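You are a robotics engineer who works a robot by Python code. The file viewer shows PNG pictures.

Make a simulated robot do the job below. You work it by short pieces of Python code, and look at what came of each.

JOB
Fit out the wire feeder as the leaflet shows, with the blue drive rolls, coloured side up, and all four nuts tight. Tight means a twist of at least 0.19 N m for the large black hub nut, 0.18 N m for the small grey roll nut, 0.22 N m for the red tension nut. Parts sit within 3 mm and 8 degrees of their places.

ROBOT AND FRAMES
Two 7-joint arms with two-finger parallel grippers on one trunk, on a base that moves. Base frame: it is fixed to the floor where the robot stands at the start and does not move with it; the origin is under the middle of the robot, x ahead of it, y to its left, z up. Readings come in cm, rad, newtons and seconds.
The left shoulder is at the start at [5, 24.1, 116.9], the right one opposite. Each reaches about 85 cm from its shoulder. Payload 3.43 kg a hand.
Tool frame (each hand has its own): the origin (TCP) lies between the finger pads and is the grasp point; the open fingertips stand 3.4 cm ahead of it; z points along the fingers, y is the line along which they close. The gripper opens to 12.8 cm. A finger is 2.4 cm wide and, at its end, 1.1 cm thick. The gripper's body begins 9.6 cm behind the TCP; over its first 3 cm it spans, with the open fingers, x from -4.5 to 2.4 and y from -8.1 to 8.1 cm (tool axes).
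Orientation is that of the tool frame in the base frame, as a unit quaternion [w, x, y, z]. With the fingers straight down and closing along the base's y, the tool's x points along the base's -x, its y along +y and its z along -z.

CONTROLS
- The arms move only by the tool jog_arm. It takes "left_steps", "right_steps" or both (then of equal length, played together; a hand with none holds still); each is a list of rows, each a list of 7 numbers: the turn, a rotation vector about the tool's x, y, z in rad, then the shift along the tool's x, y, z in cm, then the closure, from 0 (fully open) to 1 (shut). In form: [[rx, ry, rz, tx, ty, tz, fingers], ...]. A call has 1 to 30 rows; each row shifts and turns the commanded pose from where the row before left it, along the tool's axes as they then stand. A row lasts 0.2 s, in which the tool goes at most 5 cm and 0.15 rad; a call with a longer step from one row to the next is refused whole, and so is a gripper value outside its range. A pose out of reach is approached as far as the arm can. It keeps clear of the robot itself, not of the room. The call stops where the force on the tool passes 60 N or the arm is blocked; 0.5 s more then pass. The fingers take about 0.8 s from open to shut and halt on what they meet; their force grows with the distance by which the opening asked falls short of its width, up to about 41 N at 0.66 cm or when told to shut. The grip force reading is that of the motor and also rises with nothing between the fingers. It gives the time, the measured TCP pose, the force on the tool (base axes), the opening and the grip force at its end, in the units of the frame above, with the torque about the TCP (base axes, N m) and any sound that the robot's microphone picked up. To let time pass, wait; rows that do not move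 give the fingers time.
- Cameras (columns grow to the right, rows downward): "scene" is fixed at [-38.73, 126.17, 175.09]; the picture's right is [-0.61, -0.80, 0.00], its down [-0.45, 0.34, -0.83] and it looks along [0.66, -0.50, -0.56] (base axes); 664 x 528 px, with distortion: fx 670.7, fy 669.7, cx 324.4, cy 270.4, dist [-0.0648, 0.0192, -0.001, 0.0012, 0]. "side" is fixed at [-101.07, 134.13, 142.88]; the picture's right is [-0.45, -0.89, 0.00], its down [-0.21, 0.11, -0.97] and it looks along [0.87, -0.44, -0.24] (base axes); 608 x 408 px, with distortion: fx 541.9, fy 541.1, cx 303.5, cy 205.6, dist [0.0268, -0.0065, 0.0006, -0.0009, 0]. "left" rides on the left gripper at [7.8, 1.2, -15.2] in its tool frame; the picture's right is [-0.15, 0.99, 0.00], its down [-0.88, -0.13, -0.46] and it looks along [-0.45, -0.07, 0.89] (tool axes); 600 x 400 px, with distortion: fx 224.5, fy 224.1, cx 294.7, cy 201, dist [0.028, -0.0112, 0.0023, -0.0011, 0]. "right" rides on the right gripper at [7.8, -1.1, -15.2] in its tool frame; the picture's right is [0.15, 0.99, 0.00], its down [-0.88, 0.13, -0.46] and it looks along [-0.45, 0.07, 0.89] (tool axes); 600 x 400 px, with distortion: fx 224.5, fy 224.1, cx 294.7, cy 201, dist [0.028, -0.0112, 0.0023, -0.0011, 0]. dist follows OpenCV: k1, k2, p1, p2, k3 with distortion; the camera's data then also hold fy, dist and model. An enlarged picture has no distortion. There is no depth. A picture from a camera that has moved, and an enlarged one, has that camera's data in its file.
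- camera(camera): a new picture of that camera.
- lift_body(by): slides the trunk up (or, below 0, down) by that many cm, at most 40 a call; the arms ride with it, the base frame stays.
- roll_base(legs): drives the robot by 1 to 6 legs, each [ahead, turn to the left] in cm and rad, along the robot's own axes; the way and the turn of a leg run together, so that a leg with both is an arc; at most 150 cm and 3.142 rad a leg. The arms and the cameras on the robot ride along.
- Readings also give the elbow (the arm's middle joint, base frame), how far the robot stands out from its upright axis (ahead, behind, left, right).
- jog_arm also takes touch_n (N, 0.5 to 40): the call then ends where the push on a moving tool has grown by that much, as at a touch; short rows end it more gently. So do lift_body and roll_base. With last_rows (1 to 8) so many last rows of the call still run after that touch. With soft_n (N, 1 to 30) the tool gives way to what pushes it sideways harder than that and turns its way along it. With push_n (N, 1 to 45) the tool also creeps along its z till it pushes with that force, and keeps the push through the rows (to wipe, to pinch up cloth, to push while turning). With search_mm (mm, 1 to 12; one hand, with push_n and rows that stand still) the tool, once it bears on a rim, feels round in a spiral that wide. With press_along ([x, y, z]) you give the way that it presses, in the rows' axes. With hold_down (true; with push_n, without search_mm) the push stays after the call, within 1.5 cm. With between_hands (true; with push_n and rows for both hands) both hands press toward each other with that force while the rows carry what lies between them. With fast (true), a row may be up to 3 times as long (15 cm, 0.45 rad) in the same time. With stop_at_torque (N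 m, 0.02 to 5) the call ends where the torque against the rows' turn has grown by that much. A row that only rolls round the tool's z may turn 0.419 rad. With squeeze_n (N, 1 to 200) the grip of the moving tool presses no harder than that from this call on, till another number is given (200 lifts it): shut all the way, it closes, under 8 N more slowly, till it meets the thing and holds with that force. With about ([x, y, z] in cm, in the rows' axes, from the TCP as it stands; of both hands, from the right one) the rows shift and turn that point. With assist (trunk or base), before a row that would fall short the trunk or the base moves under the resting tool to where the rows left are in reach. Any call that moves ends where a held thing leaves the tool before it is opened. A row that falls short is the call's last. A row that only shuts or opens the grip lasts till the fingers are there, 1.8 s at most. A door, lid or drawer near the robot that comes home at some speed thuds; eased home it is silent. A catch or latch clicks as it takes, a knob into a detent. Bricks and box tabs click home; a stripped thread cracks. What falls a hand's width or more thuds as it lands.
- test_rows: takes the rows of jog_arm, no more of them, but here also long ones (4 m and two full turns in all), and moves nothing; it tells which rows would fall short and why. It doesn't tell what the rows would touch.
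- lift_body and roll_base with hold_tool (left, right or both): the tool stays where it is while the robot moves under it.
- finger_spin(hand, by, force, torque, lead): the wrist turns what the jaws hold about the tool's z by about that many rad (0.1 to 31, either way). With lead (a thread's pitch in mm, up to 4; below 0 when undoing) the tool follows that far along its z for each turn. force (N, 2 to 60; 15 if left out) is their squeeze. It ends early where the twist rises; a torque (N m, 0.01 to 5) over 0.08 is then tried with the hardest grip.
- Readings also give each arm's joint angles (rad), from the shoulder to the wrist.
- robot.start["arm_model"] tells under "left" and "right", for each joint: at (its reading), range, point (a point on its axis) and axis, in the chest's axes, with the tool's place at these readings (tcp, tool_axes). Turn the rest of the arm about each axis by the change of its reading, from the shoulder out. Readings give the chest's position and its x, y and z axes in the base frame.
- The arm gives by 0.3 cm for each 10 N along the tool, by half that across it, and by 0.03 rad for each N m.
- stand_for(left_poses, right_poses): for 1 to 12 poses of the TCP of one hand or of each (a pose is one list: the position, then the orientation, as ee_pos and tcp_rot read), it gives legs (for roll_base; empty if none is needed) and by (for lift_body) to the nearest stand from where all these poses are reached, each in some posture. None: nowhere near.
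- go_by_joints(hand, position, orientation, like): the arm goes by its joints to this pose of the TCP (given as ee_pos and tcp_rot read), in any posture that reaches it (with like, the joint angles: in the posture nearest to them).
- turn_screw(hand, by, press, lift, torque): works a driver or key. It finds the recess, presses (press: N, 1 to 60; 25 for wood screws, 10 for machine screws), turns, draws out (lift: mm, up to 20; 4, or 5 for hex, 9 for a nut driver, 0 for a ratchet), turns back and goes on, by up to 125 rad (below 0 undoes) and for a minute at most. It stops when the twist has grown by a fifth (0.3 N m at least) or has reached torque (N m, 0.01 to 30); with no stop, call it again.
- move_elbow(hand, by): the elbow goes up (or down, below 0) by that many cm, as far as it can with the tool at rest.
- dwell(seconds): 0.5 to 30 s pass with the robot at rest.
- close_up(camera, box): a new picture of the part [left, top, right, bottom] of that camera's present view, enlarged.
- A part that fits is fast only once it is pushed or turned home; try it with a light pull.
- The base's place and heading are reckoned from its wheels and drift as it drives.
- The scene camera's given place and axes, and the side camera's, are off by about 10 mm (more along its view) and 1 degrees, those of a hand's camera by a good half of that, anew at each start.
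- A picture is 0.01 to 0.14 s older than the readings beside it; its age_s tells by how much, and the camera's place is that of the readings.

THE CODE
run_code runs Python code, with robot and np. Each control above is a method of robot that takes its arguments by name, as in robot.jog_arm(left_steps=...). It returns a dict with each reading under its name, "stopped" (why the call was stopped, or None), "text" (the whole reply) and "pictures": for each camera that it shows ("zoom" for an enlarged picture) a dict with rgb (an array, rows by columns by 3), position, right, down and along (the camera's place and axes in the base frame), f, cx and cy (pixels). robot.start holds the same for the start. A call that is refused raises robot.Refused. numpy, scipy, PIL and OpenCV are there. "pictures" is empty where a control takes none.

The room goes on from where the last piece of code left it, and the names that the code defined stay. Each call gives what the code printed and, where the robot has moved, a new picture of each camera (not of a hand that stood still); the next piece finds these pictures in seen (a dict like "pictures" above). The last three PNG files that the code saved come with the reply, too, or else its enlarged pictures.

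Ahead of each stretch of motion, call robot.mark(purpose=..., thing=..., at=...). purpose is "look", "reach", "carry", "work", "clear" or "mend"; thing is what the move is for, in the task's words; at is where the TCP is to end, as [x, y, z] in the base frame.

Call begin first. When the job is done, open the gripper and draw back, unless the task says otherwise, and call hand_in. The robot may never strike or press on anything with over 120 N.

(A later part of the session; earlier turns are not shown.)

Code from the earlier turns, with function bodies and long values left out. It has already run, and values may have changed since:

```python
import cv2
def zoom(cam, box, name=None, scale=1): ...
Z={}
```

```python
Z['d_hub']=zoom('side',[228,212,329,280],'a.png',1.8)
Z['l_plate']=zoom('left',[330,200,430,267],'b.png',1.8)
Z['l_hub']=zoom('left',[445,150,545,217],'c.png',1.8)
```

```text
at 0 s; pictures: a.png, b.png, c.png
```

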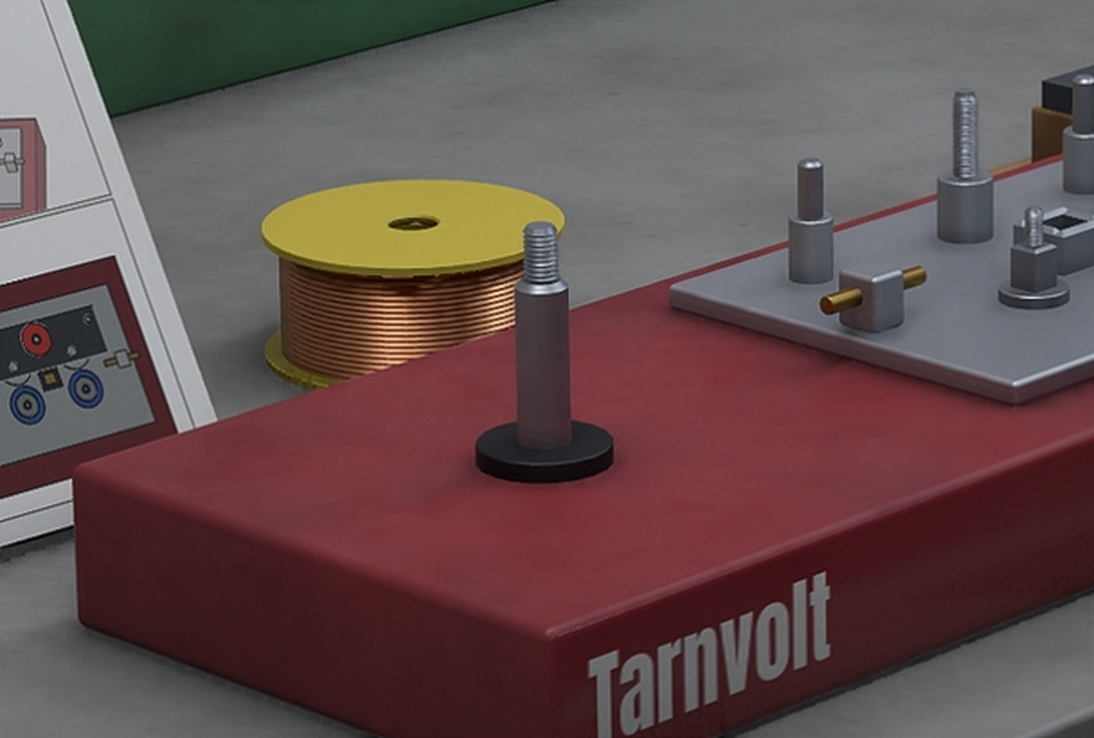

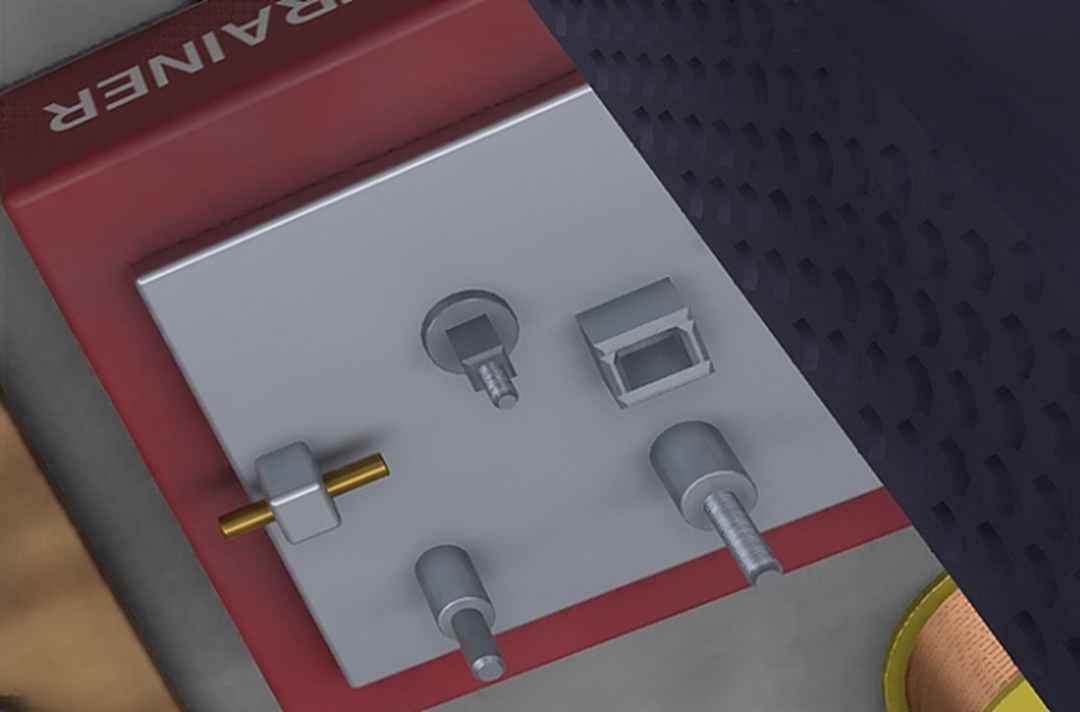

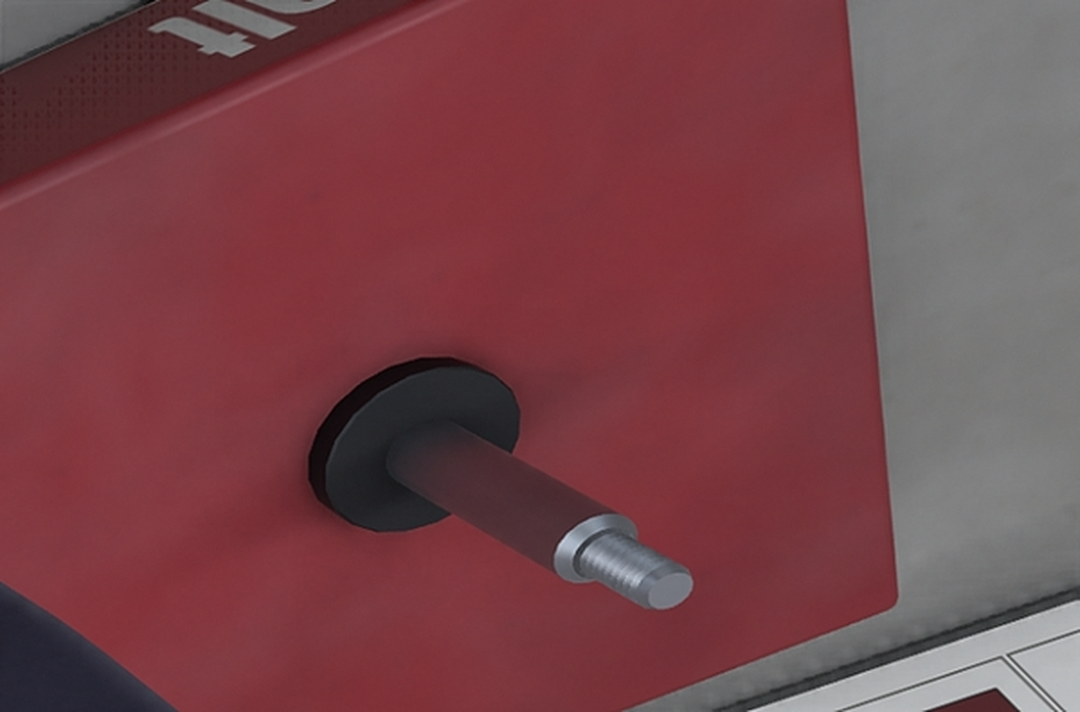

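```python
from scipy.optimize import least_squares
from scipy.spatial.transform import Rotation as Rot
np.set_printoptions(precision=3,suppress=True,linewidth=160)
CAMOF={'s':'scene','d':'side','l':'left','r':'right'}
SC={k:(1.6 if k[0]=='s' else 1.8) for k in Z}
OBS=[]
def ob(p,**kw):
    for k,(u,v) in kw.items(): OBS.append((p,k,u/SC[k]-0.5,v/SC[k]-0.5))
ob('washer',s_tray1=(477,688),d_tray=(534,447),l_tray=(649,246))
ob('black',s_tray1=(181,562),d_tray=(327,374),l_tray=(748,413))
ob('red',s_tray1=(398,450),d_tray=(518,331),l_tray=(555,444),r_tray=(601,333))
ob('blue1',s_tray1=(706,377),d_tray=(785,332),l_tray=(295,434),r_tray=(351,260))
ob('blue2',s_tray1=(344,235),d_tray=(538,263),l_tray=(411,632),r_tray=(355,488))
ob('grey1',s_tray1=(500,290),d_tray=(642,284),l_tray=(365,550),r_tray=(360,395))
ob('grey2',s_tray2=(487,547),l_tray=(815,520),r_tray=(778,469))
ob('or1',s_tray1=(186,368),d_tray=(384,310),l_tray=(592,567),r_tray=(553,466))
ob('or2',s_tray1=(127,178),d_tray=(384,233),r_tray=(386,596))
ob('barR',s_tray2=(477,220),d_tray=(232,196),r_tray=(520,656))
ob('barM',s_tray2=(377,326),d_tray=(133,233),r_tray=(662,628))
ob('barL',s_tray2=(235,424),r_tray=(808,619))
ob('rivR',s_tray2=(506,288),d_tray=(237,221),r_tray=(582,607))
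ob('rivL',s_tray2=(377,399),d_tray=(114,260),r_tray=(739,586))
ob('brass',s_tray1=(618,474),d_tray=(673,331),l_tray=(465,360),r_tray=(579,223))
ob('trayNR',s_tray1=(992,351),d_tray=(1033,353),l_tray=(71,390),r_tray=(136,161))
ob('postR',s_plate=(520,110),d_plate=(468,262),l_plate=(488,667))
ob('postM',s_plate=(401,209),d_plate=(347,276),l_plate=(768,577),r_plate=(376,493))
ob('postL',s_plate=(228,373),d_plate=(194,346),r_plate=(516,465))
ob('shR',s_plate=(696,280),d_plate=(563,344),l_plate=(506,401),r_plate=(283,366))
ob('shL',s_plate=(544,428),d_plate=(417,393),r_plate=(459,338))
ob('hub',s_hub=(677,505),d_hub=(540,226),l_hub=(669,590),r_plate=(1035,350))
ob('spool',s_hub=(326,154),d_hub=(414,223),r_plate=(396,652))
ob('plNL',s_plate=(585,755),d_plate=(398,571),r_plate=(592,179))
ob('plNR',s_plate=(1001,318),d_plate=(811,421),l_plate=(137,283),r_plate=(96,255))
COR={c:np.zeros(6) for c in 'sdlr'}
def campose(k,cor=None):
    z=Z[k] if isinstance(k,str) else k[1]
    c=(cor or COR)[k[0][0]]
    R=np.array([z['right'],z['down'],z['along']]).T
    U,_,Vt=np.linalg.svd(R); R=U@Vt
    return np.array(z['position'])+R@c[3:], R@Rot.from_rotvec(c[:3]).as_matrix(), z
def proj(k,P,cor=None):
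    p,R,z=campose(k,cor); q=(np.asarray(P,float)-p)@R
    return np.stack([z['f']*q[...,0]/q[...,2]+z['cx'], z['f']*q[...,1]/q[...,2]+z['cy']],-1)
def ray(k,u,v,cor=None):
    p,R,z=campose(k,cor); d=R@np.array([(u-z['cx'])/z['f'],(v-z['cy'])/z['f'],1]); return p,d/np.linalg.norm(d)
def onz(k,u,v,h,disp=True):
    if disp: u,v=u/SC[k]-.5,v/SC[k]-.5
    p,d=ray(k,u,v); return p+d*(h-p[2])/d[2]
def tri(rs):
    A=np.zeros((3,3));b=np.zeros(3)
    for p,d in rs:
        M=np.eye(3)-np.outer(d,d);A+=M;b+=M@p
    return np.linalg.solve(A,b)
def trid(**kw): return tri([ray(k,u/SC[k]-.5,v/SC[k]-.5) for k,(u,v) in kw.items()])
PT={}
SAMEZ=[['blue1','blue2','or1','or2'],['grey1','grey2'],['barR','barM','barL'],['postR','postL'],['shR','shL'],['plNL','plNR']]
def bundle(extra=None,verbose=True):
    names=sorted({o[0] for o in OBS}); 
    P0=np.array([tri([ray(k,u,v) for p,k,u,v in OBS if p==n]) for n in names])
    def un(x): return {c:x[6*i:6*i+6] for i,c in enumerate('sdlr')}, dict(zip(names,x[24:].reshape(-1,3)))
    def res(x):
        cor,P=un(x); r=[]
        cp={k:campose(k,cor) for k in {o[1] for o in OBS}}
        for p,k,u,v in OBS:
            c,R,z=cp[k]; q=(P[p]-c)@R
            s=np.hypot(0.6,0.025*z['f']/q[2])
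            r+=[(z['f']*q[0]/q[2]+z['cx']-u)/s,(z['f']*q[1]/q[2]+z['cy']-v)/s]
        for c in 'sdlr':
            s=1 if c in 'sd' else .55
            r+=list(cor[c][:3]/(0.0175*s*.7))+list(cor[c][3:]/(s*.7))
        for g in SAMEZ:
            for n in g[1:]: r.append((P[n][2]-P[g[0]][2])/0.02)
        if extra: r+=list(extra(cor,P))
        return np.array(r)
    x0=np.r_[np.concatenate([COR[c] for c in 'sdlr']),P0.ravel()]
    s=least_squares(res,x0,loss='soft_l1',f_scale=2)
    cor,P=un(s.x); COR.update(cor); PT.update(P)
    r=res(s.x); C=np.linalg.inv(s.jac.T@s.jac); sd=np.sqrt(np.diag(C))
    if verbose:
        print('rms',np.sqrt(np.mean(r[:2*len(OBS)]**2)))
        for i,c in enumerate('sdlr'): print(c,np.degrees(cor[c][:3]),cor[c][3:],'sd',np.degrees(sd[6*i:6*i+3]),sd[6*i+3:6*i+6])
        for i,n in enumerate(names): print(n,P[n],sd[24+3*i:27+3*i])
        for i,o in enumerate(OBS):
            if np.hypot(*r[2*i:2*i+2])>2.2: print('big',o[:2],r[2*i:2*i+2])
bundle()
```

```text
rms 0.4255783730249481
s [-0.813  0.381  0.338] [-0.124 -0.492 -1.472] sd [0.12  0.166 0.158] [0.41  0.397 0.633]
d [-0.132  0.119  0.425] [0.212 0.311 1.049] sd [0.12  0.171 0.132] [0.49  0.399 0.77 ]
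l [ 0.339 -0.381  0.136] [ 0.138 -0.218  0.095] sd [0.209 0.173 0.182] [0.269 0.282 0.271]
r [-0.152  0.042 -0.526] [-0.145  0.061 -0.015] sd [0.199 0.177 0.174] [0.314 0.3   0.277]
barL [74.487 33.9   86.656] [0.443 0.356 0.399]
barM [76.105 27.594 86.651] [0.451 0.359 0.399]
barR [78.846 21.664 86.654] [0.466 0.368 0.399]
black [61.362 28.662 85.333] [0.398 0.333 0.389]
blue1 [60.283 10.258 84.592] [0.397 0.35  0.4  ]
blue2 [71.99  12.725 84.593] [0.447 0.365 0.401]
brass [55.978 18.263 86.723] [0.377 0.327 0.38 ]
grey1 [66.638 11.873 84.971] [0.422 0.357 0.396]
grey2 [67.702 30.8   84.971] [0.421 0.342 0.396]
hub [45.573 68.173 93.941] [0.359 0.351 0.354]
or1 [69.374 21.148 84.591] [0.431 0.35  0.4  ]
or2 [78.153 15.418 84.595] [0.474 0.373 0.402]
plNL [43.342 54.005 87.629] [0.345 0.32  0.366]
plNR [50.048 35.3   87.629] [0.354 0.31  0.367]
postL [55.283 54.632 91.462] [0.373 0.338 0.366]
postM [56.918 48.329 92.475] [0.372 0.33  0.362]
postR [59.647 42.403 91.46 ] [0.383 0.33  0.366]
red [61.428 20.853 85.747] [0.396 0.335 0.388]
rivL [73.034 30.183 86.731] [0.437 0.353 0.396]
rivR [75.339 23.622 86.768] [0.45  0.359 0.399]
shL [50.096 49.606 90.636] [0.355 0.322 0.361]
shR [52.49 43.01 90.64] [0.358 0.318 0.361]
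spool [70.458 61.533 86.439] [0.439 0.379 0.401]
trayNR [57.93   1.048 83.108] [0.405 0.368 0.403]
washer [53.324 25.746 84.496] [0.371 0.32  0.385]
at 0 s; pictures: none, as the robot has not moved
```

```python
def zz(key,cam,box,name=None,scale=None):
    scale=scale or (1.6 if cam=='scene' else 1.8)
    Z[key]=zoom(cam,[int(round(b)) for b in box],name,scale); SC[key]=scale; return Z[key]
zz('s_grip','scene',[440,90,600,215],'a.png')
zz('d_grip','side',[380,70,525,167],'b.png')
zz('d_body','side',[310,200,608,408],'c.png');
```

```text
at 0 s; pictures: a.png, b.png, c.png
```

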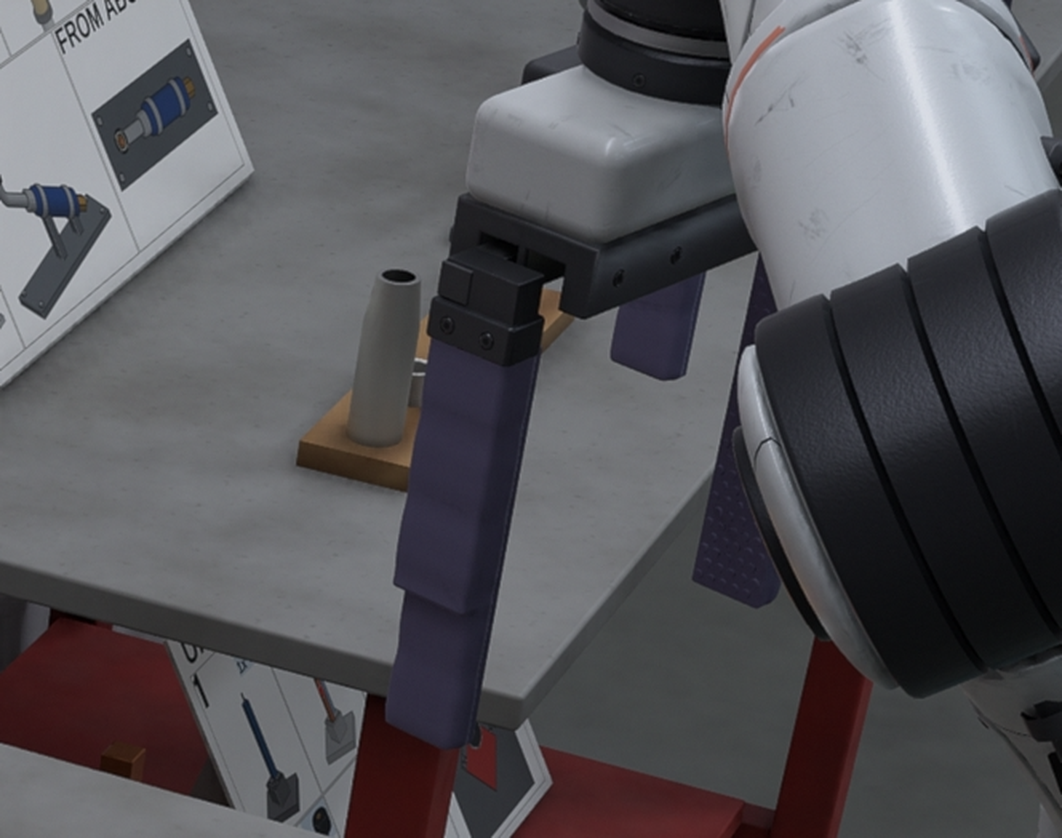

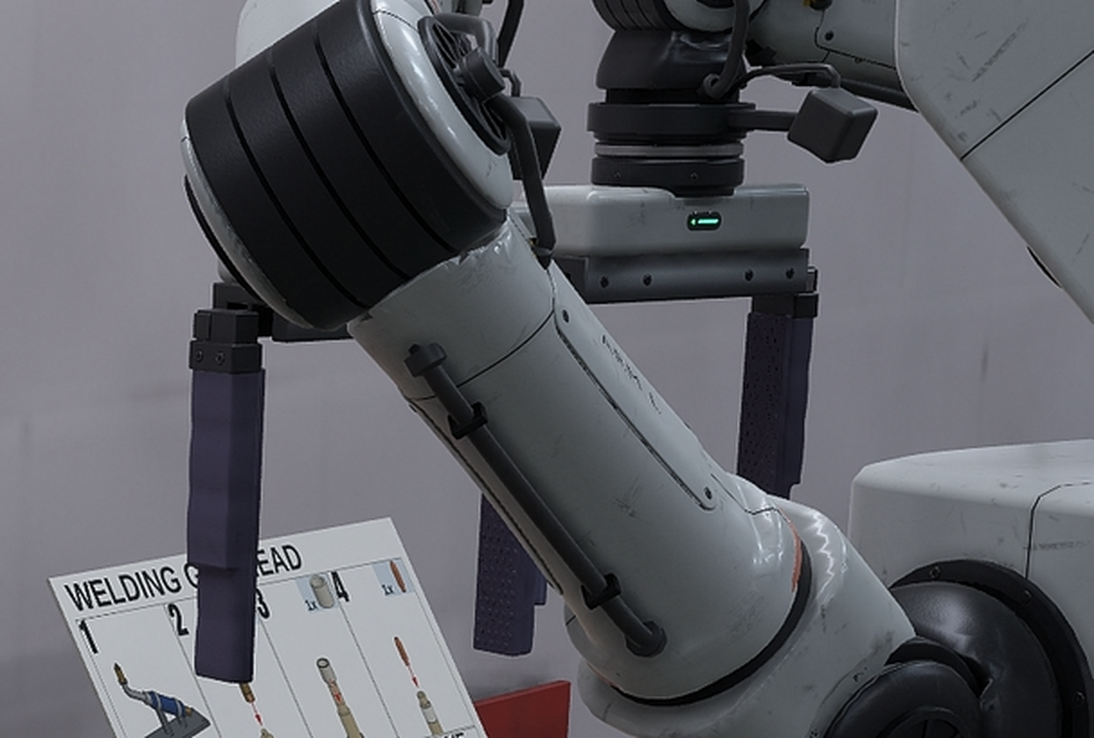

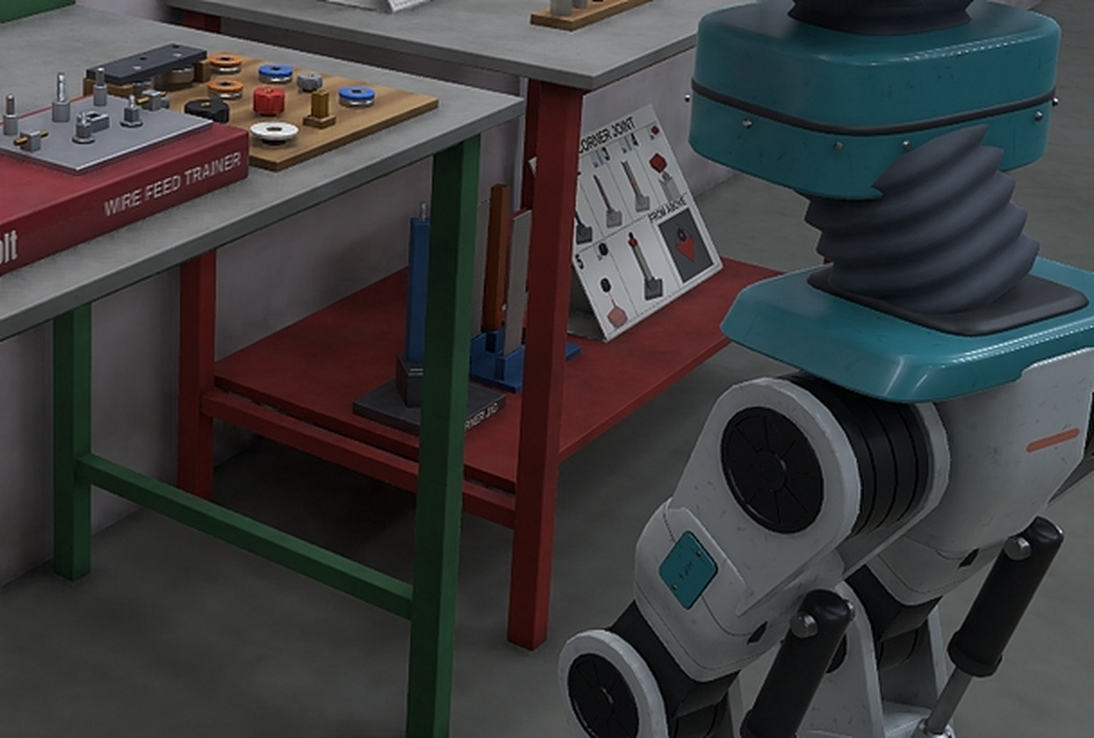

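```python
ang=np.arctan2(*(PT['postR']-PT['postL'])[[0,1]]*[1,-1]); print('ang',np.degrees(ang), np.degrees(np.arctan2(*(PT['plNR']-PT['plNL'])[[0,1]]*[1,-1])), np.degrees(np.arctan2(*(PT['barR']-PT['barL'])[[0,1]]*[1,-1])))
ANG=np.radians(19.7)
N=np.array([np.cos(ANG),np.sin(ANG),0]);T=np.array([-np.sin(ANG),np.cos(ANG),0]);UP=np.array([0,0,1.])
def nt(P): return np.array([P@N,P@T,P[2]])
def fromnt(n,t,z): return n*N+t*T+z*UP
for n in PT: print(n,nt(PT[n]))
def zat(k,u,v,xy):
    p,d=ray(k,u/SC[k]-.5,v/SC[k]-.5); s=((np.array(xy[:2])-p[:2])@d[:2])/(d[:2]@d[:2]); return (p+s*d)[2]
def dia(k,u1,u2,v,P): return np.linalg.norm(onz(k,u1,v,P[2])-onz(k,u2,v,P[2]))
print('dia washer',dia('s_tray1',383,572,690,PT['washer']),dia('s_tray1',443,512,688,PT['washer']))
print('dia black',dia('s_tray1',89,273,568,PT['black']),'red',dia('s_tray1',331,463,455,PT['red']),'grey',dia('s_tray1',448,550,292,PT['grey1']),'blue',dia('s_tray1',635,777,378,PT['blue1']))
print('spool',dia('s_hub',131,520,156,PT['spool']),dia('s_hub',292,360,154,PT['spool']))
print('hub',dia('s_hub',654,700,505,PT['hub']),dia('s_hub',644,715,505,PT['hub']))
print('hub z: shoulder',zat('d_hub',541,281,PT['hub']),'flange top',zat('d_hub',544,441,PT['hub']),'flange bottom',zat('d_hub',545,459,PT['hub']))
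print('spool bottom',zat('s_hub',335,294,PT['spool']))
print('shL: sq top',zat('d_plate',417,431,PT['shL']),'disc top',zat('d_plate',417,471,PT['shL']),'plate',zat('d_plate',417,481,PT['shL']))
print('postM: shoulder',zat('d_plate',348,363,PT['postM']),'postL',zat('d_plate',194,403,PT['postL']))
print('table corner',nt(onz('d_body',524,97,82.0)),nt(onz('d_body',0,317,82.0)))
print('red table corner',nt(trid(d_body=(594,76),s_grip=(525,697))))
print('leaflet corner',nt(trid(s_hub=(203,633),r_plate=(627,479))))
print('finger tips',trid(s_grip=(386,720),d_grip=(195,672)), trid(s_grip=(693,580),d_grip=(472,647)))
```

```text
ang 19.63965635327878 19.721469103041937 19.609538401250276
barL [81.555  6.807 86.656]
barM [80.952  0.324 86.651]
barR [81.534 -6.183 86.654]
black [67.432  6.299 85.333]
blue1 [ 60.212 -10.664  84.592]
blue2 [ 72.066 -12.287  84.593]
brass [58.858 -1.676 86.723]
grey1 [ 66.74  -11.285  84.971]
grey2 [74.122  6.175 84.971]
hub [65.887 48.821 93.941]
or1 [72.442 -3.476 84.591]
or2 [ 78.776 -11.829  84.595]
plNL [59.01  36.234 87.629]
plNR [59.018 16.363 87.629]
postL [70.464 32.799 91.462]
postM [69.879 26.314 92.475]
postR [70.45  19.814 91.46 ]
red [64.862 -1.074 85.747]
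rivL [78.934  3.797 86.731]
rivR [78.892 -3.157 86.768]
shL [63.886 29.816 90.636]
shR [63.916 22.798 90.64 ]
spool [87.076 34.18  86.439]
trayNR [ 54.893 -18.541  83.108]
washer [58.882  6.264 84.496]
dia washer 4.805785531803614 1.7552900342813254
dia black 4.768964592042732 red 3.4974450903689926 grey 2.836408874087061 blue 3.8812670871915476
spool 9.943637782026785 1.7390297696361185
hub 0.9964253822608234 1.5379587123489111
hub z: shoulder 92.30564193242557 flange top 87.51215675686599 flange bottom 86.96825541590476
spool bottom 81.99224413120898
shL: sq top 89.39984852820618 disc top 88.11683552119828 plate 87.795389813836
postM: shoulder 89.62294308726706 postL 89.63698413307046
table corner [ 50.18  -28.725  82.   ] [50.156 55.681 82.   ]
red table corner [ 51.746 -48.706  80.007]
leaflet corner [81.114 47.3   82.484]
finger tips [ 26.511  35.258 117.026] [ 26.648  21.292 116.956]
at 0 s; pictures: none, as the robot has not moved
```

```python
R0=np.diag([-1.,1,-1])
def Rpsi(deg): return Rot.from_euler('z',deg,degrees=True).as_matrix()@R0
def q_of(R): x,y,z,w=Rot.from_matrix(R).as_quat(); return [w,x,y,z]
def R_of(q): return Rot.from_quat([q[1],q[2],q[3],q[0]]).as_matrix()
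def pose(P,dz,psi): return [float(v) for v in list(P+UP*dz)+q_of(Rpsi(psi))]
ps=[pose(PT['washer'],2.8,145),pose(PT['washer'],16,145),pose(PT['hub'],12,145),pose(PT['hub'],-4,145),pose(PT['spool'],-1,170),pose(PT['spool'],14,170),pose(PT['blue1'],2.3,145),pose(PT['blue2'],2.3,145),pose(PT['barM'],2.6,110),pose(PT['shL'],2,145),pose(PT['shR'],2,145),pose(PT['brass'],2,110)]
r=robot.stand_for(left_poses=ps); print(r['text'])
print('leg',onz('d_body',455,145,79.5), 'leaflet top right', )
sc=robot.start['pictures']['scene']; print({k:v for k,v in sc.items() if k!='rgb'})
def undist(pic,u,v):
    K=np.array([[pic['f'],0,pic['cx']],[0,pic.get('fy',pic['f']),pic['cy']],[0,0,1]])
    x,y=cv2.undistortPoints(np.array([[[u,v]]],float),K,np.array(pic['dist'],float))[0,0]
    return x*pic['f']+pic['cx']+.5,y*pic['f']+pic['cy']+.5
Z['s_full']=sc;Z['d_full']=robot.start['pictures']['side'];SC['s_full']=SC['d_full']=1
for a,b in [((180,205),(220,174)),((2,305),(100,192)),((91,449),(131,292)),((243,327),(248,254))]:
    P=trid(s_full=undist(Z['s_full'],*a),d_full=undist(Z['d_full'],*b)); print(P,nt(P))
```

```text
legs: [[0.0, 0.588], [27.04, 0.0], [0.0, -0.588]]
by: 0.0
leg [52.89   2.767 79.5  ] leaflet top right
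{'position': array([-38.73, 126.17, 175.09]), 'right': array([-0.606, -0.796,  0.   ]), 'down': array([-0.446,  0.34 , -0.828]), 'along': array([ 0.659, -0.501, -0.561]), 'f': 670.7, 'cx': 324.4, 'cy': 270.4, 'fy': 669.7, 'dist': array([-0.065,  0.019, -0.001,  0.001,  0.   ]), 'model': 'radial', 'age_s': 0.047}
[ 74.735  76.259 108.242] [ 96.068  46.603 108.242]
[ 62.067 116.238 108.734] [ 97.617  88.513 108.734]
[ 48.692 111.932  82.095] [83.574 88.967 82.095]
[59.435 72.712 83.614] [80.468 48.421 83.614]
at 0 s; pictures: scene, side
```

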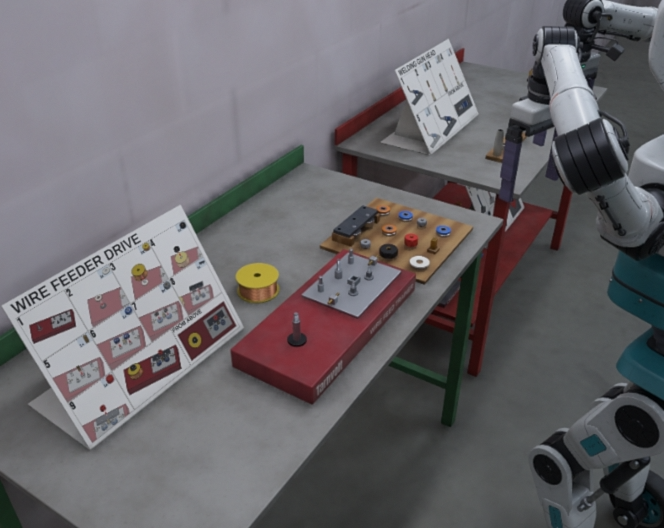

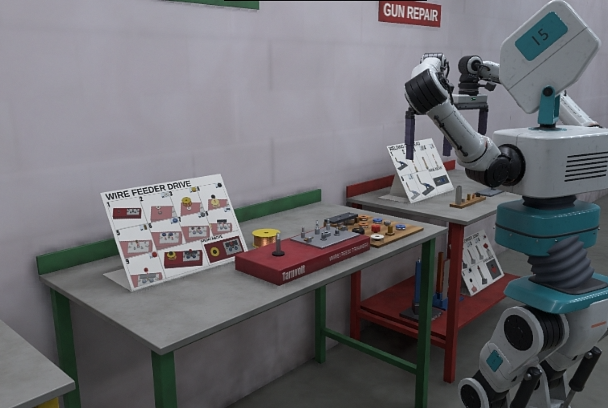

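```python
PS=[('washer',2.8,145),('washer',16,145),('hub',12,145),('hub',-4,145),('spool',-1,170),('spool',16,170),('blue1',2.3,145),('blue2',2.3,145),('barM',2.6,110),('shL',2,145),('shR',2,145),('brass',2,110)]
def teststand(d,th):
    if abs(th)<1e-6: o=np.array([d,0,0.])
    else: o=np.array([d/th*np.sin(th),d/th*(1-np.cos(th)),0])
    Rz=Rot.from_euler('z',-th).as_matrix(); out=[]
    for n,dz,psi in PS:
        P=Rz@(PT[n]-o)
        r=robot.stand_for(left_poses=[pose(P,dz,psi-np.degrees(th))])
        out.append((n,round(float(np.hypot(P[0]-5,P[1]-24.1))),'ok' if (r.get('legs')==[] and not r.get('by')) else r['text'].replace('\n',' ')))
    print(d,th,o,nt(o),out)
for d,th in [(22,0),(26,0),(26,0.2),(28,0.34),(25,0.34)]: teststand(d,th)
```

```text
22 0 [22.  0.  0.] [20.712 -7.416  0.   ] [('washer', 26, 'ok'), ('washer', 26, 'ok'), ('hub', 48, 'ok'), ('hub', 48, 'ok'), ('spool', 57, 'legs: [[0.0, 0.785], [10.61, 0.0], [0.0, -0.785]] by: 0.0'), ('spool', 57, 'legs: [[0.0, 0.785], [10.61, 0.0], [0.0, -0.785]] by: 0.0'), ('blue1', 36, 'ok'), ('blue2', 46, 'ok'), ('barM', 49, 'ok'), ('shL', 34, 'ok'), ('shR', 32, 'ok'), ('brass', 30, 'ok')]
26 0 [26.  0.  0.] [24.478 -8.764  0.   ] [('washer', 22, 'ok'), ('washer', 22, 'ok'), ('hub', 46, 'ok'), ('hub', 46, 'ok'), ('spool', 54, 'legs: [[0.0, 0.785], [10.61, 0.0], [0.0, -0.785]] by: 0.0'), ('spool', 54, 'legs: [[0.0, 0.785], [10.61, 0.0], [0.0, -0.785]] by: 0.0'), ('blue1', 32, 'ok'), ('blue2', 43, 'ok'), ('barM', 45, 'ok'), ('shL', 32, 'ok'), ('shR', 29, 'ok'), ('brass', 26, 'ok')]
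26 0.2 [25.827  2.591  0.   ] [25.189 -6.266  0.   ] [('washer', 27, 'ok'), ('washer', 27, 'ok'), ('hub', 45, 'ok'), ('hub', 45, 'ok'), ('spool', 56, 'legs: [[0.0, 0.785], [10.61, 0.0], [0.0, -0.785]] by: 0.0'), ('spool', 56, 'legs: [[0.0, 0.785], [10.61, 0.0], [0.0, -0.785]] by: 0.0'), ('blue1', 38, 'ok'), ('blue2', 48, 'ok'), ('barM', 50, 'legs: [[7.5, 0.0]] by: 0.0'), ('shL', 33, 'ok'), ('shR', 31, 'ok'), ('brass', 31, 'ok')]
28 0.34 [27.464  4.714  0.   ] [27.445 -4.819  0.   ] [('washer', 29, 'ok'), ('washer', 29, 'ok'), ('hub', 45, 'ok'), ('hub', 45, 'ok'), ('spool', 57, 'legs: [[0.0, 0.785], [10.61, 0.0], [0.0, -0.785]] by: 0.0'), ('spool', 57, 'legs: [[0.0, 0.785], [10.61, 0.0], [0.0, -0.785]] by: 0.0'), ('blue1', 41, 'ok'), ('blue2', 51, 'legs: [[0.0, -1.571], [7.5, 0.0], [0.0, 1.571]] by: 0.0'), ('barM', 52, 'legs: [[7.5, 0.0]] by: 0.0'), ('shL', 33, 'ok'), ('shR', 32, 'ok'), ('brass', 34, 'ok')]
25 0.34 [24.521  4.209  0.   ] [24.505 -4.303  0.   ] [('washer', 32, 'ok'), ('washer', 32, 'legs: [[7.5, 0.0]] by: 0.0'), ('hub', 46, 'ok'), ('hub', 46, 'ok'), ('spool', 59, 'legs: [[15.0, 0.0]] by: 0.0'), ('spool', 59, 'legs: [[15.0, 0.0]] by: 0.0'), ('blue1', 43, 'ok'), ('blue2', 53, 'legs: [[7.5, 0.0]] by: 0.0'), ('barM', 55, 'legs: [[7.5, 0.0]] by: 0.0'), ('shL', 36, 'ok'), ('shR', 34, 'ok'), ('brass', 36, 'ok')]
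at 0 s; pictures: scene, side
```

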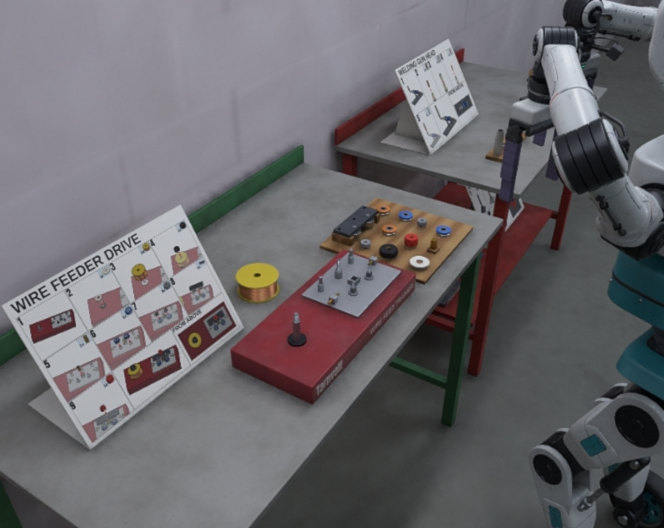

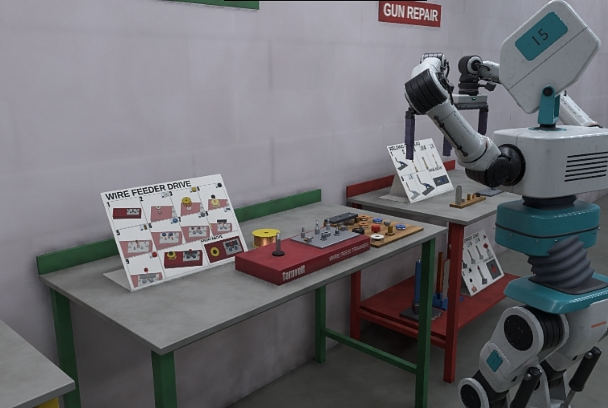

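```python
ST=dict(robot.start)
def cur(h='left'): return np.array(ST[h+'_ee_pos'],float), R_of(ST[h+'_tcp_rot'])
def row(p0,Ra,p1,Rb,g): return [float(v) for v in list(Rot.from_matrix(Ra.T@Rb).as_rotvec())+list(Ra.T@(p1-p0))+[g]]
def testseq(o,th):
    Rz=Rot.from_euler('z',-th).as_matrix(); p,R=cur(); rows=[]
    seq=[('washer',20,145),('washer',2.8,145),('washer',16,145),('hub',12,145),('hub',-4,145),('hub',10,145),('spool',16,170),('spool',-1,170),('spool',16,170),('black',10,145),('brass',2,110),('shL',2,110),('blue1',2.3,145),('shR',2,145),('blue2',2.3,145),('barM',2.6,110),('postM',2,110)]
    for n,dz,psi in seq:
        P=Rz@(PT[n]-o)+UP*dz; Rn=Rpsi(psi-np.degrees(th)); rows.append(row(p,R,P,Rn,0.5)); p,R=P,Rn
    pr,Rr=cur('right'); rr=[row(pr,Rr,np.array([26,-28,120.]),Rr,0)]+[[0]*7]*(len(rows)-1)
    print(o,th,robot.test_rows(left_steps=rows,right_steps=rr)['text'])
testseq(np.array([26,0,0.]),0)
testseq(np.array([27.46,4.71,0.]),0.34)
testseq(np.array([29,10.4,0.]),0.344)
```

```text
Traceback (most recent call last):
  File "code13", line 12, in <module>
    testseq(np.array([26,0,0.]),0)
    ~~~~~~~^^^^^^^^^^^^^^^^^^^^^^^
  File "code13", line 11, in testseq
    print(o,th,robot.test_rows(left_steps=rows,right_steps=rr)['text'])
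               ~~~~~~~~~~~~~~~^^^^^^^^^^^^^^^^^^^^^^^^^^^^^^^^
Refused: row 17 goes too far
at 0 s; pictures: scene, side
```

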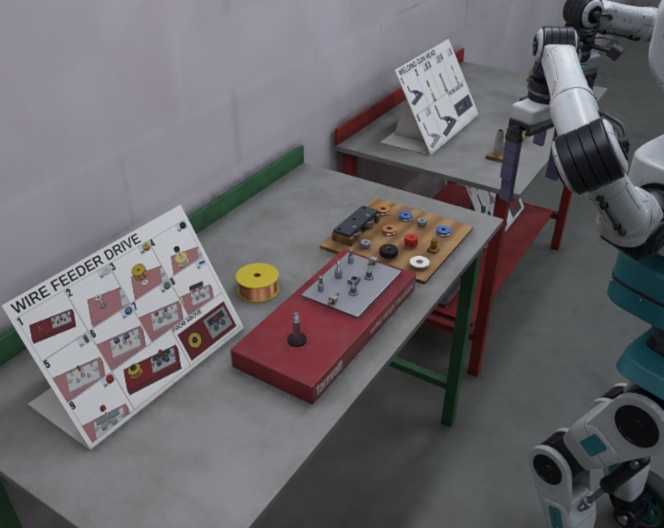

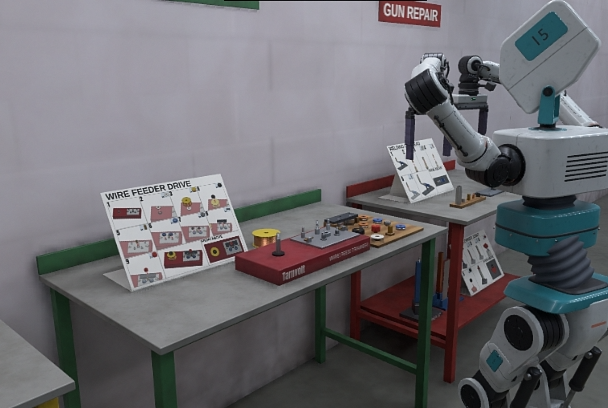

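```python
def testseq(o,th):
  for seq in ([('washer',20,145),('washer',2.8,145),('washer',16,145),('hub',12,145),('hub',-4,145),('hub',10,145),('spool',16,170),('spool',-1,170),('spool',16,170),('black',10,145)],
      [('washer',20,145),('brass',2,110),('shL',2,110),('blue1',2.3,145),('shR',2,145),('blue2',2.3,145),('barM',2.6,110),('postM',2,110)]):
    Rz=Rot.from_euler('z',-th).as_matrix(); p,R=cur(); rows=[]
    for n,dz,psi in seq:
        P=Rz@(PT[n]-o)+UP*dz; Rn=Rpsi(psi-np.degrees(th)); rows.append(row(p,R,P,Rn,0.5)); p,R=P,Rn
    pr,Rr=cur('right'); rr=[row(pr,Rr,np.array([26,-32,120.]),Rr,0)]+[[0]*7]*(len(rows)-1)
    print(o,th,robot.test_rows(left_steps=rows,right_steps=rr)['text'])
testseq(np.array([26,0,0.]),0)
testseq(np.array([27.46,4.71,0.]),0.34)
testseq(np.array([29,10.4,0.]),0.344)
testseq(np.array([23,10.,0.]),0)
```

```text
[26.  0.  0.] 0 left hand would fall short: row 2, 3 (row 2: joint 4 at its end (1 is at the shoulder); short by 7.6 cm and 0.0 rad; another posture of the arm reaches the last pose; with assist the robot looks for a place from which the rows are in reach)
[26.  0.  0.] 0 left hand would fall short: row 4, 6, 7 (row 4: joint 1, 2 at its end (1 is at the shoulder); short by 4.2 cm and 0.07 rad; another posture of the arm reaches the last pose; with assist the robot looks for a place from which the rows are in reach)
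[27.46  4.71  0.  ] 0.34 left hand would fall short: row 2, 3, 8, 9, 10 (row 2: joint 1, 2 at its end (1 is at the shoulder); short by 5.5 cm and 0.0 rad; the last pose is in reach with the trunk moved by -25.0 cm; with assist the robot looks for a place from which the rows are in reach)
[27.46  4.71  0.  ] 0.34 left hand would fall short: row 2, 3, 4, 5, 6, 7, 8 (row 2: joint 1, 2 at its end (1 is at the shoulder); short by 13.8 cm and 0.471 rad; another posture of the arm reaches the last pose; with assist the robot looks for a place from which the rows are in reach)
[29.  10.4  0. ] 0.344 left hand would fall short: row 1, 2, 3, 8, 10 (row 1: joint 2 at its end (1 is at the shoulder); short by 4.0 cm and 0.314 rad; no clear posture reaches the last pose from here; it does with the base 10.0 cm ahead and 0.0 to the left; it does with the tool turned by [-0.052, -0.262, 0.0] rad about the base axes; with assist the robot looks for a place from which the rows are in reach)
[29.  10.4  0. ] 0.344 left hand would fall short: row 1, 2, 3, 4, 5, 6, 7, 8 (row 1: joint 2 at its end (1 is at the shoulder); short by 4.0 cm and 0.314 rad; another posture of the arm reaches the last pose; with assist the robot looks for a place from which the rows are in reach)
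[23. 10.  0.] 0 left hand would fall short: row 4, 6 (row 4: joint 1, 6 at its end (1 is at the shoulder); short by 12.7 cm and 0.0 rad; another posture of the arm reaches the last pose; with assist the robot looks for a place from which the rows are in reach)
[23. 10.  0.] 0 left hand would fall short: row 2, 4, 5, 6, 7 (row 2: joint 1, 2 at its end (1 is at the shoulder); short by 6.2 cm and 0.209 rad; another posture of the arm reaches the last pose; with assist the robot looks for a place from which the rows are in reach)
at 0 s; pictures: scene, side
```

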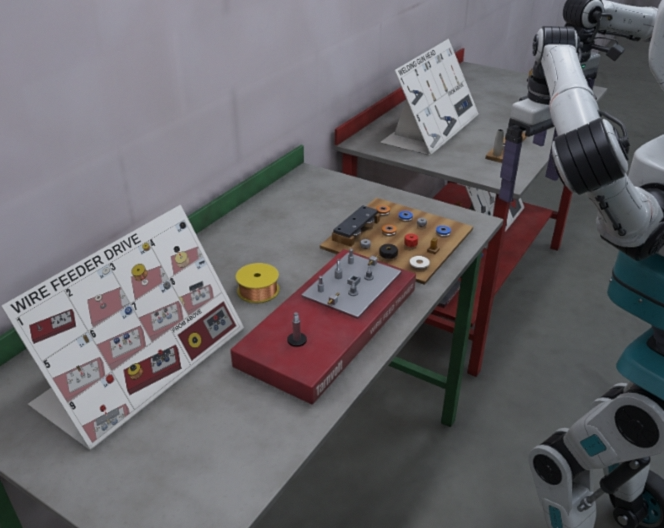

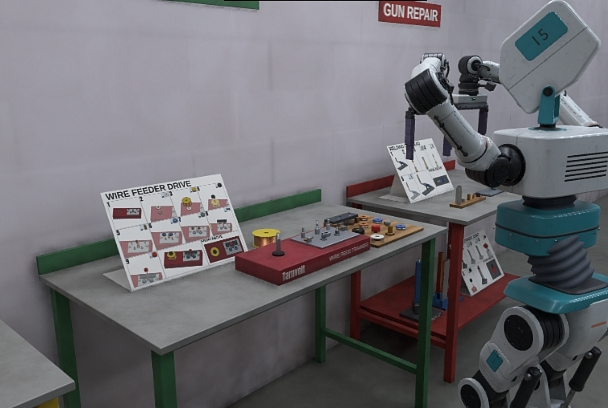

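```python
AM=robot.start['arm_model']
def fk(q,h='left'):
    m=AM[h]; R=np.eye(3); t=np.zeros(3); pts=[]
    for i in range(7):
        a=np.array(m['axis'][i]);a=a/np.linalg.norm(a);p=np.array(m['point'][i])
        pts.append(R@p+t)
        Ri=Rot.from_rotvec(a*(q[i]-m['at'][i])).as_matrix()
        t=t+R@(p-Ri@p); R=R@Ri
    return R@np.array(m['tcp'])+t, R@np.array(m['tool_axes']).T, np.array(pts)
RG=np.array(AM['left']['range']); MID=RG.mean(1); HALF=(RG[:,1]-RG[:,0])/2
def ik(P,R,q0,h='left',w=0.05):
    def res(q):
        p,Rq,_=fk(q,h); return np.r_[p-P,30*Rot.from_matrix(Rq@R.T).as_rotvec(),w*((q-MID)/HALF)**3]
    s=least_squares(res,np.clip(q0,RG[:,0]+.01,RG[:,1]-.01),bounds=(RG[:,0],RG[:,1])); return s.x,np.abs(s.fun[:6]).max()
q0=np.array([2.2,0.5,-1.5,1.6,-0.9,1.3,0.0])
def study(o,th,cz=116.83):
    Rz=Rot.from_euler('z',-th).as_matrix(); print('stand',o,th,nt(o))
    for n,dz,psi in PS+[('blue1',14,145),('blue2',14,145),('barM',14,110)]:
        P=Rz@(PT[n]-o)+UP*(dz-cz); q,e=ik(P,Rpsi(psi-np.degrees(th)),q0)
        print(f'{n:7s}{dz:5.1f}',q.round(2),round(e,2),'margin',np.min(np.minimum(q-RG[:,0],RG[:,1]-q)).round(2),'elbow',fk(q)[2][3].round(0))
study(np.array([24,0,0.]),0)
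study(np.array([27.46,4.71,0.]),0.34)
study(np.array([26,9.3,0.]),0.344)
```

```text
stand [24.  0.  0.] 0 [22.595 -8.09   0.   ]
washer   2.8 [ 1.35  1.24 -1.59  2.43 -1.79  1.48  0.59] 0.0 margin 0.09 elbow [17. 53. -3.]
washer  16.0 [ 1.94  1.23 -1.66  2.42 -1.29  1.65  0.58] 0.0 margin 0.1 elbow [16. 53.  4.]
hub     12.0 [ 0.57  2.17 -0.85  1.43 -1.05  1.48 -1.18] 0.0 margin 0.39 elbow [-3. 50. 15.]
hub     -4.0 [ 0.53  2.02 -1.16  1.51 -1.09  1.06 -1.16] 0.0 margin 0.55 elbow [-0. 53. 11.]
spool   -1.0 [ 1.35  1.18 -1.5   0.92 -1.55  1.41 -0.43] 0.0 margin 0.6 elbow [18. 52. -3.]
spool   16.0 [ 1.89  1.16 -1.75  0.91 -1.54  1.74 -0.44] 0.0 margin 0.27 elbow [18. 52.  4.]
blue1    2.3 [ 1.59  0.58 -1.8   2.06 -1.67  1.37  0.88] 0.0 margin 0.45 elbow [32. 39. -0.]
blue2    2.3 [ 1.57  0.53 -1.76  1.62 -1.59  1.38  0.49] 0.0 margin 0.63 elbow [33. 38. -1.]
barM     2.6 [ 1.58  0.8  -1.72  1.5  -1.55  1.44 -0.53] 0.0 margin 0.57 elbow [28. 45.  0.]
shL      2.0 [ 0.65  2.04 -0.96  2.13 -1.37  1.17 -0.44] 0.0 margin 0.38 elbow [-2. 53. 11.]
shR      2.0 [ 0.38  1.96 -0.63  2.24 -1.41  1.18 -0.17] 0.0 margin 0.27 elbow [ 3. 53. 11.]
brass    2.0 [ 1.58  0.91 -1.76  2.32 -1.69  1.44  0.2 ] 0.0 margin 0.19 elbow [26. 47. -0.]
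blue1   14.0 [ 1.93  0.58 -1.77  2.07 -1.31  1.43  0.83] 0.0 margin 0.44 elbow [30. 40.  9.]
blue2   14.0 [ 1.86  0.52 -1.8   1.63 -1.32  1.48  0.45] 0.0 margin 0.53 elbow [32. 38.  8.]
barM    14.0 [ 1.89  0.78 -1.81  1.48 -1.35  1.58 -0.55] 0.0 margin 0.43 elbow [27. 45.  7.]
stand [27.46  4.71  0.  ] 0.34 [27.44  -4.822  0.   ]
washer   2.8 [ 1.6   0.62 -1.82  2.25 -1.7   1.38  0.68] 0.0 margin 0.26 elbow [31. 41.  0.]
washer  16.0 [ 2.    0.64 -1.74  2.24 -1.24  1.44  0.6 ] 0.0 margin 0.28 elbow [29. 41. 11.]
hub     12.0 [ 1.93  1.46 -1.56  1.55 -1.54  1.94 -0.85] 0.0 margin 0.07 elbow [10. 55.  2.]
hub     -4.0 [ 1.06  1.52 -1.14  1.63 -1.6   1.49 -0.84] 0.0 margin 0.51 elbow [ 8. 55. -1.]
spool   -1.0 [ 1.45  0.69 -1.63  0.86 -1.55  1.41 -0.34] 0.0 margin 0.6 elbow [30. 42. -3.]
spool   16.0 [ 1.83  0.67 -1.8   0.84 -1.37  1.66 -0.36] 0.0 margin 0.35 elbow [30. 42.  6.]
blue1    2.3 [ 1.6   0.04 -1.8   1.79 -1.59  1.35  0.8 ] 0.0 margin 0.44 elbow [36. 23.  0.]
blue2    2.3 [ 1.55 -0.04 -1.75  1.3  -1.55  1.4   0.39] 0.0 margin 0.36 elbow [36. 21. -1.]
barM     2.6 [ 1.6   0.23 -1.75  1.23 -1.48  1.41 -0.57] 0.0 margin 0.59 elbow [36. 29.  1.]
shL      2.0 [ 1.51  1.37 -1.52  2.13 -1.59  1.57 -0.19] 0.0 margin 0.38 elbow [13. 54. -0.]
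shR      2.0 [ 1.63  1.18 -1.66  2.19 -1.57  1.53  0.06] 0.0 margin 0.33 elbow [19. 52.  1.]
brass    2.0 [ 1.68  0.33 -1.82  2.1  -1.59  1.33  0.2 ] 0.0 margin 0.42 elbow [35. 32.  3.]
blue1   14.0 [ 1.93  0.06 -1.72  1.8  -1.24  1.37  0.73] 0.0 margin 0.46 elbow [34. 24. 11.]
blue2   14.0 [ 1.84 -0.03 -1.74  1.31 -1.26  1.47  0.35] 0.0 margin 0.37 elbow [35. 21.  8.]
barM    14.0 [ 1.86  0.21 -1.8   1.21 -1.25  1.52 -0.61] 0.0 margin 0.48 elbow [35. 29.  8.]
stand [26.   9.3  0. ] 0.344 [27.613 -0.009  0.   ]
washer   2.8 [ 1.63  0.43 -1.84  2.16 -1.67  1.34  0.77] 0.0 margin 0.35 elbow [34. 35.  1.]
washer  16.0 [ 2.    0.46 -1.73  2.15 -1.22  1.4   0.68] 0.0 margin 0.36 elbow [31. 36. 12.]
hub     12.0 [ 1.95  1.44 -1.59  1.7  -1.47  1.92 -0.68] 0.0 margin 0.09 elbow [11. 55.  2.]
hub     -4.0 [ 1.14  1.5  -1.22  1.78 -1.62  1.5  -0.68] 0.0 margin 0.51 elbow [ 9. 55. -1.]
spool   -1.0 [ 1.47  0.65 -1.65  0.96 -1.56  1.4  -0.21] 0.0 margin 0.6 elbow [31. 41. -3.]
spool   16.0 [ 1.85  0.63 -1.81  0.94 -1.35  1.64 -0.23] 0.0 margin 0.37 elbow [30. 41.  7.]
blue1    2.3 [ 1.56 -0.11 -1.76  1.63 -1.59  1.38  0.79] 0.0 margin 0.29 elbow [36. 19. -1.]
blue2    2.3 [ 1.51 -0.2  -1.71  1.1  -1.57  1.43  0.36] 0.0 margin 0.2 elbow [35. 16. -2.]
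barM     2.6 [ 1.59  0.08 -1.74  1.11 -1.48  1.43 -0.55] 0.0 margin 0.48 elbow [36. 25.  0.]
shL      2.0 [ 1.6   1.24 -1.63  2.18 -1.58  1.54 -0.02] 0.0 margin 0.33 elbow [17. 53.  0.]
shR      2.0 [ 1.69  1.02 -1.73  2.2  -1.55  1.49  0.21] 0.0 margin 0.32 elbow [23. 50.  2.]
brass    2.0 [ 1.67  0.16 -1.81  1.97 -1.56  1.33  0.23] 0.0 margin 0.54 elbow [36. 27.  3.]
blue1   14.0 [ 1.91 -0.1  -1.7   1.63 -1.24  1.4   0.73] 0.0 margin 0.3 elbow [34. 19. 10.]
blue2   14.0 [ 1.81 -0.2  -1.71  1.11 -1.28  1.51  0.33] 0.0 margin 0.2 elbow [34. 16.  7.]
barM    14.0 [ 1.84  0.07 -1.77  1.08 -1.25  1.54 -0.58] 0.0 margin 0.47 elbow [35. 24.  8.]
at 0 s; pictures: none, as the robot has not moved
```

```python
Z['l_full']=robot.start['pictures']['left'];Z['r_full']=robot.start['pictures']['right'];SC['l_full']=SC['r_full']=1
U=lambda k,u,v: undist(Z[k],u,v)
P=trid(s_full=U('s_full',450,424),l_full=U('l_full',255,171),r_full=U('r_full',279,141)); print('leg foot',P,nt(P))
print('left knee',trid(s_full=U('s_full',552,462),l_full=U('l_full',250,80),r_full=U('r_full',342,32)))
print('knee front',onz('l_full',*U('l_full',253,93),45),onz('r_full',*U('r_full',340,50),45),onz('r_full',*U('r_full',262,37),45))
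print('hip plate', trid(s_full=U('s_full',616,365),d_body=(722,328)))
zz('l_body','left',[100,0,340,160],'a.png');
```

```text
leg foot [59.839 -4.206  0.596] [ 54.919 -24.131   0.596]
left knee [12.055 13.288 40.229]
knee front [16.857 12.982 45.   ] [17.133 13.82  45.   ] [ 17.676 -12.189  45.   ]
hip plate [ 4.838 14.499 79.064]
at 0 s; pictures: a.png
```

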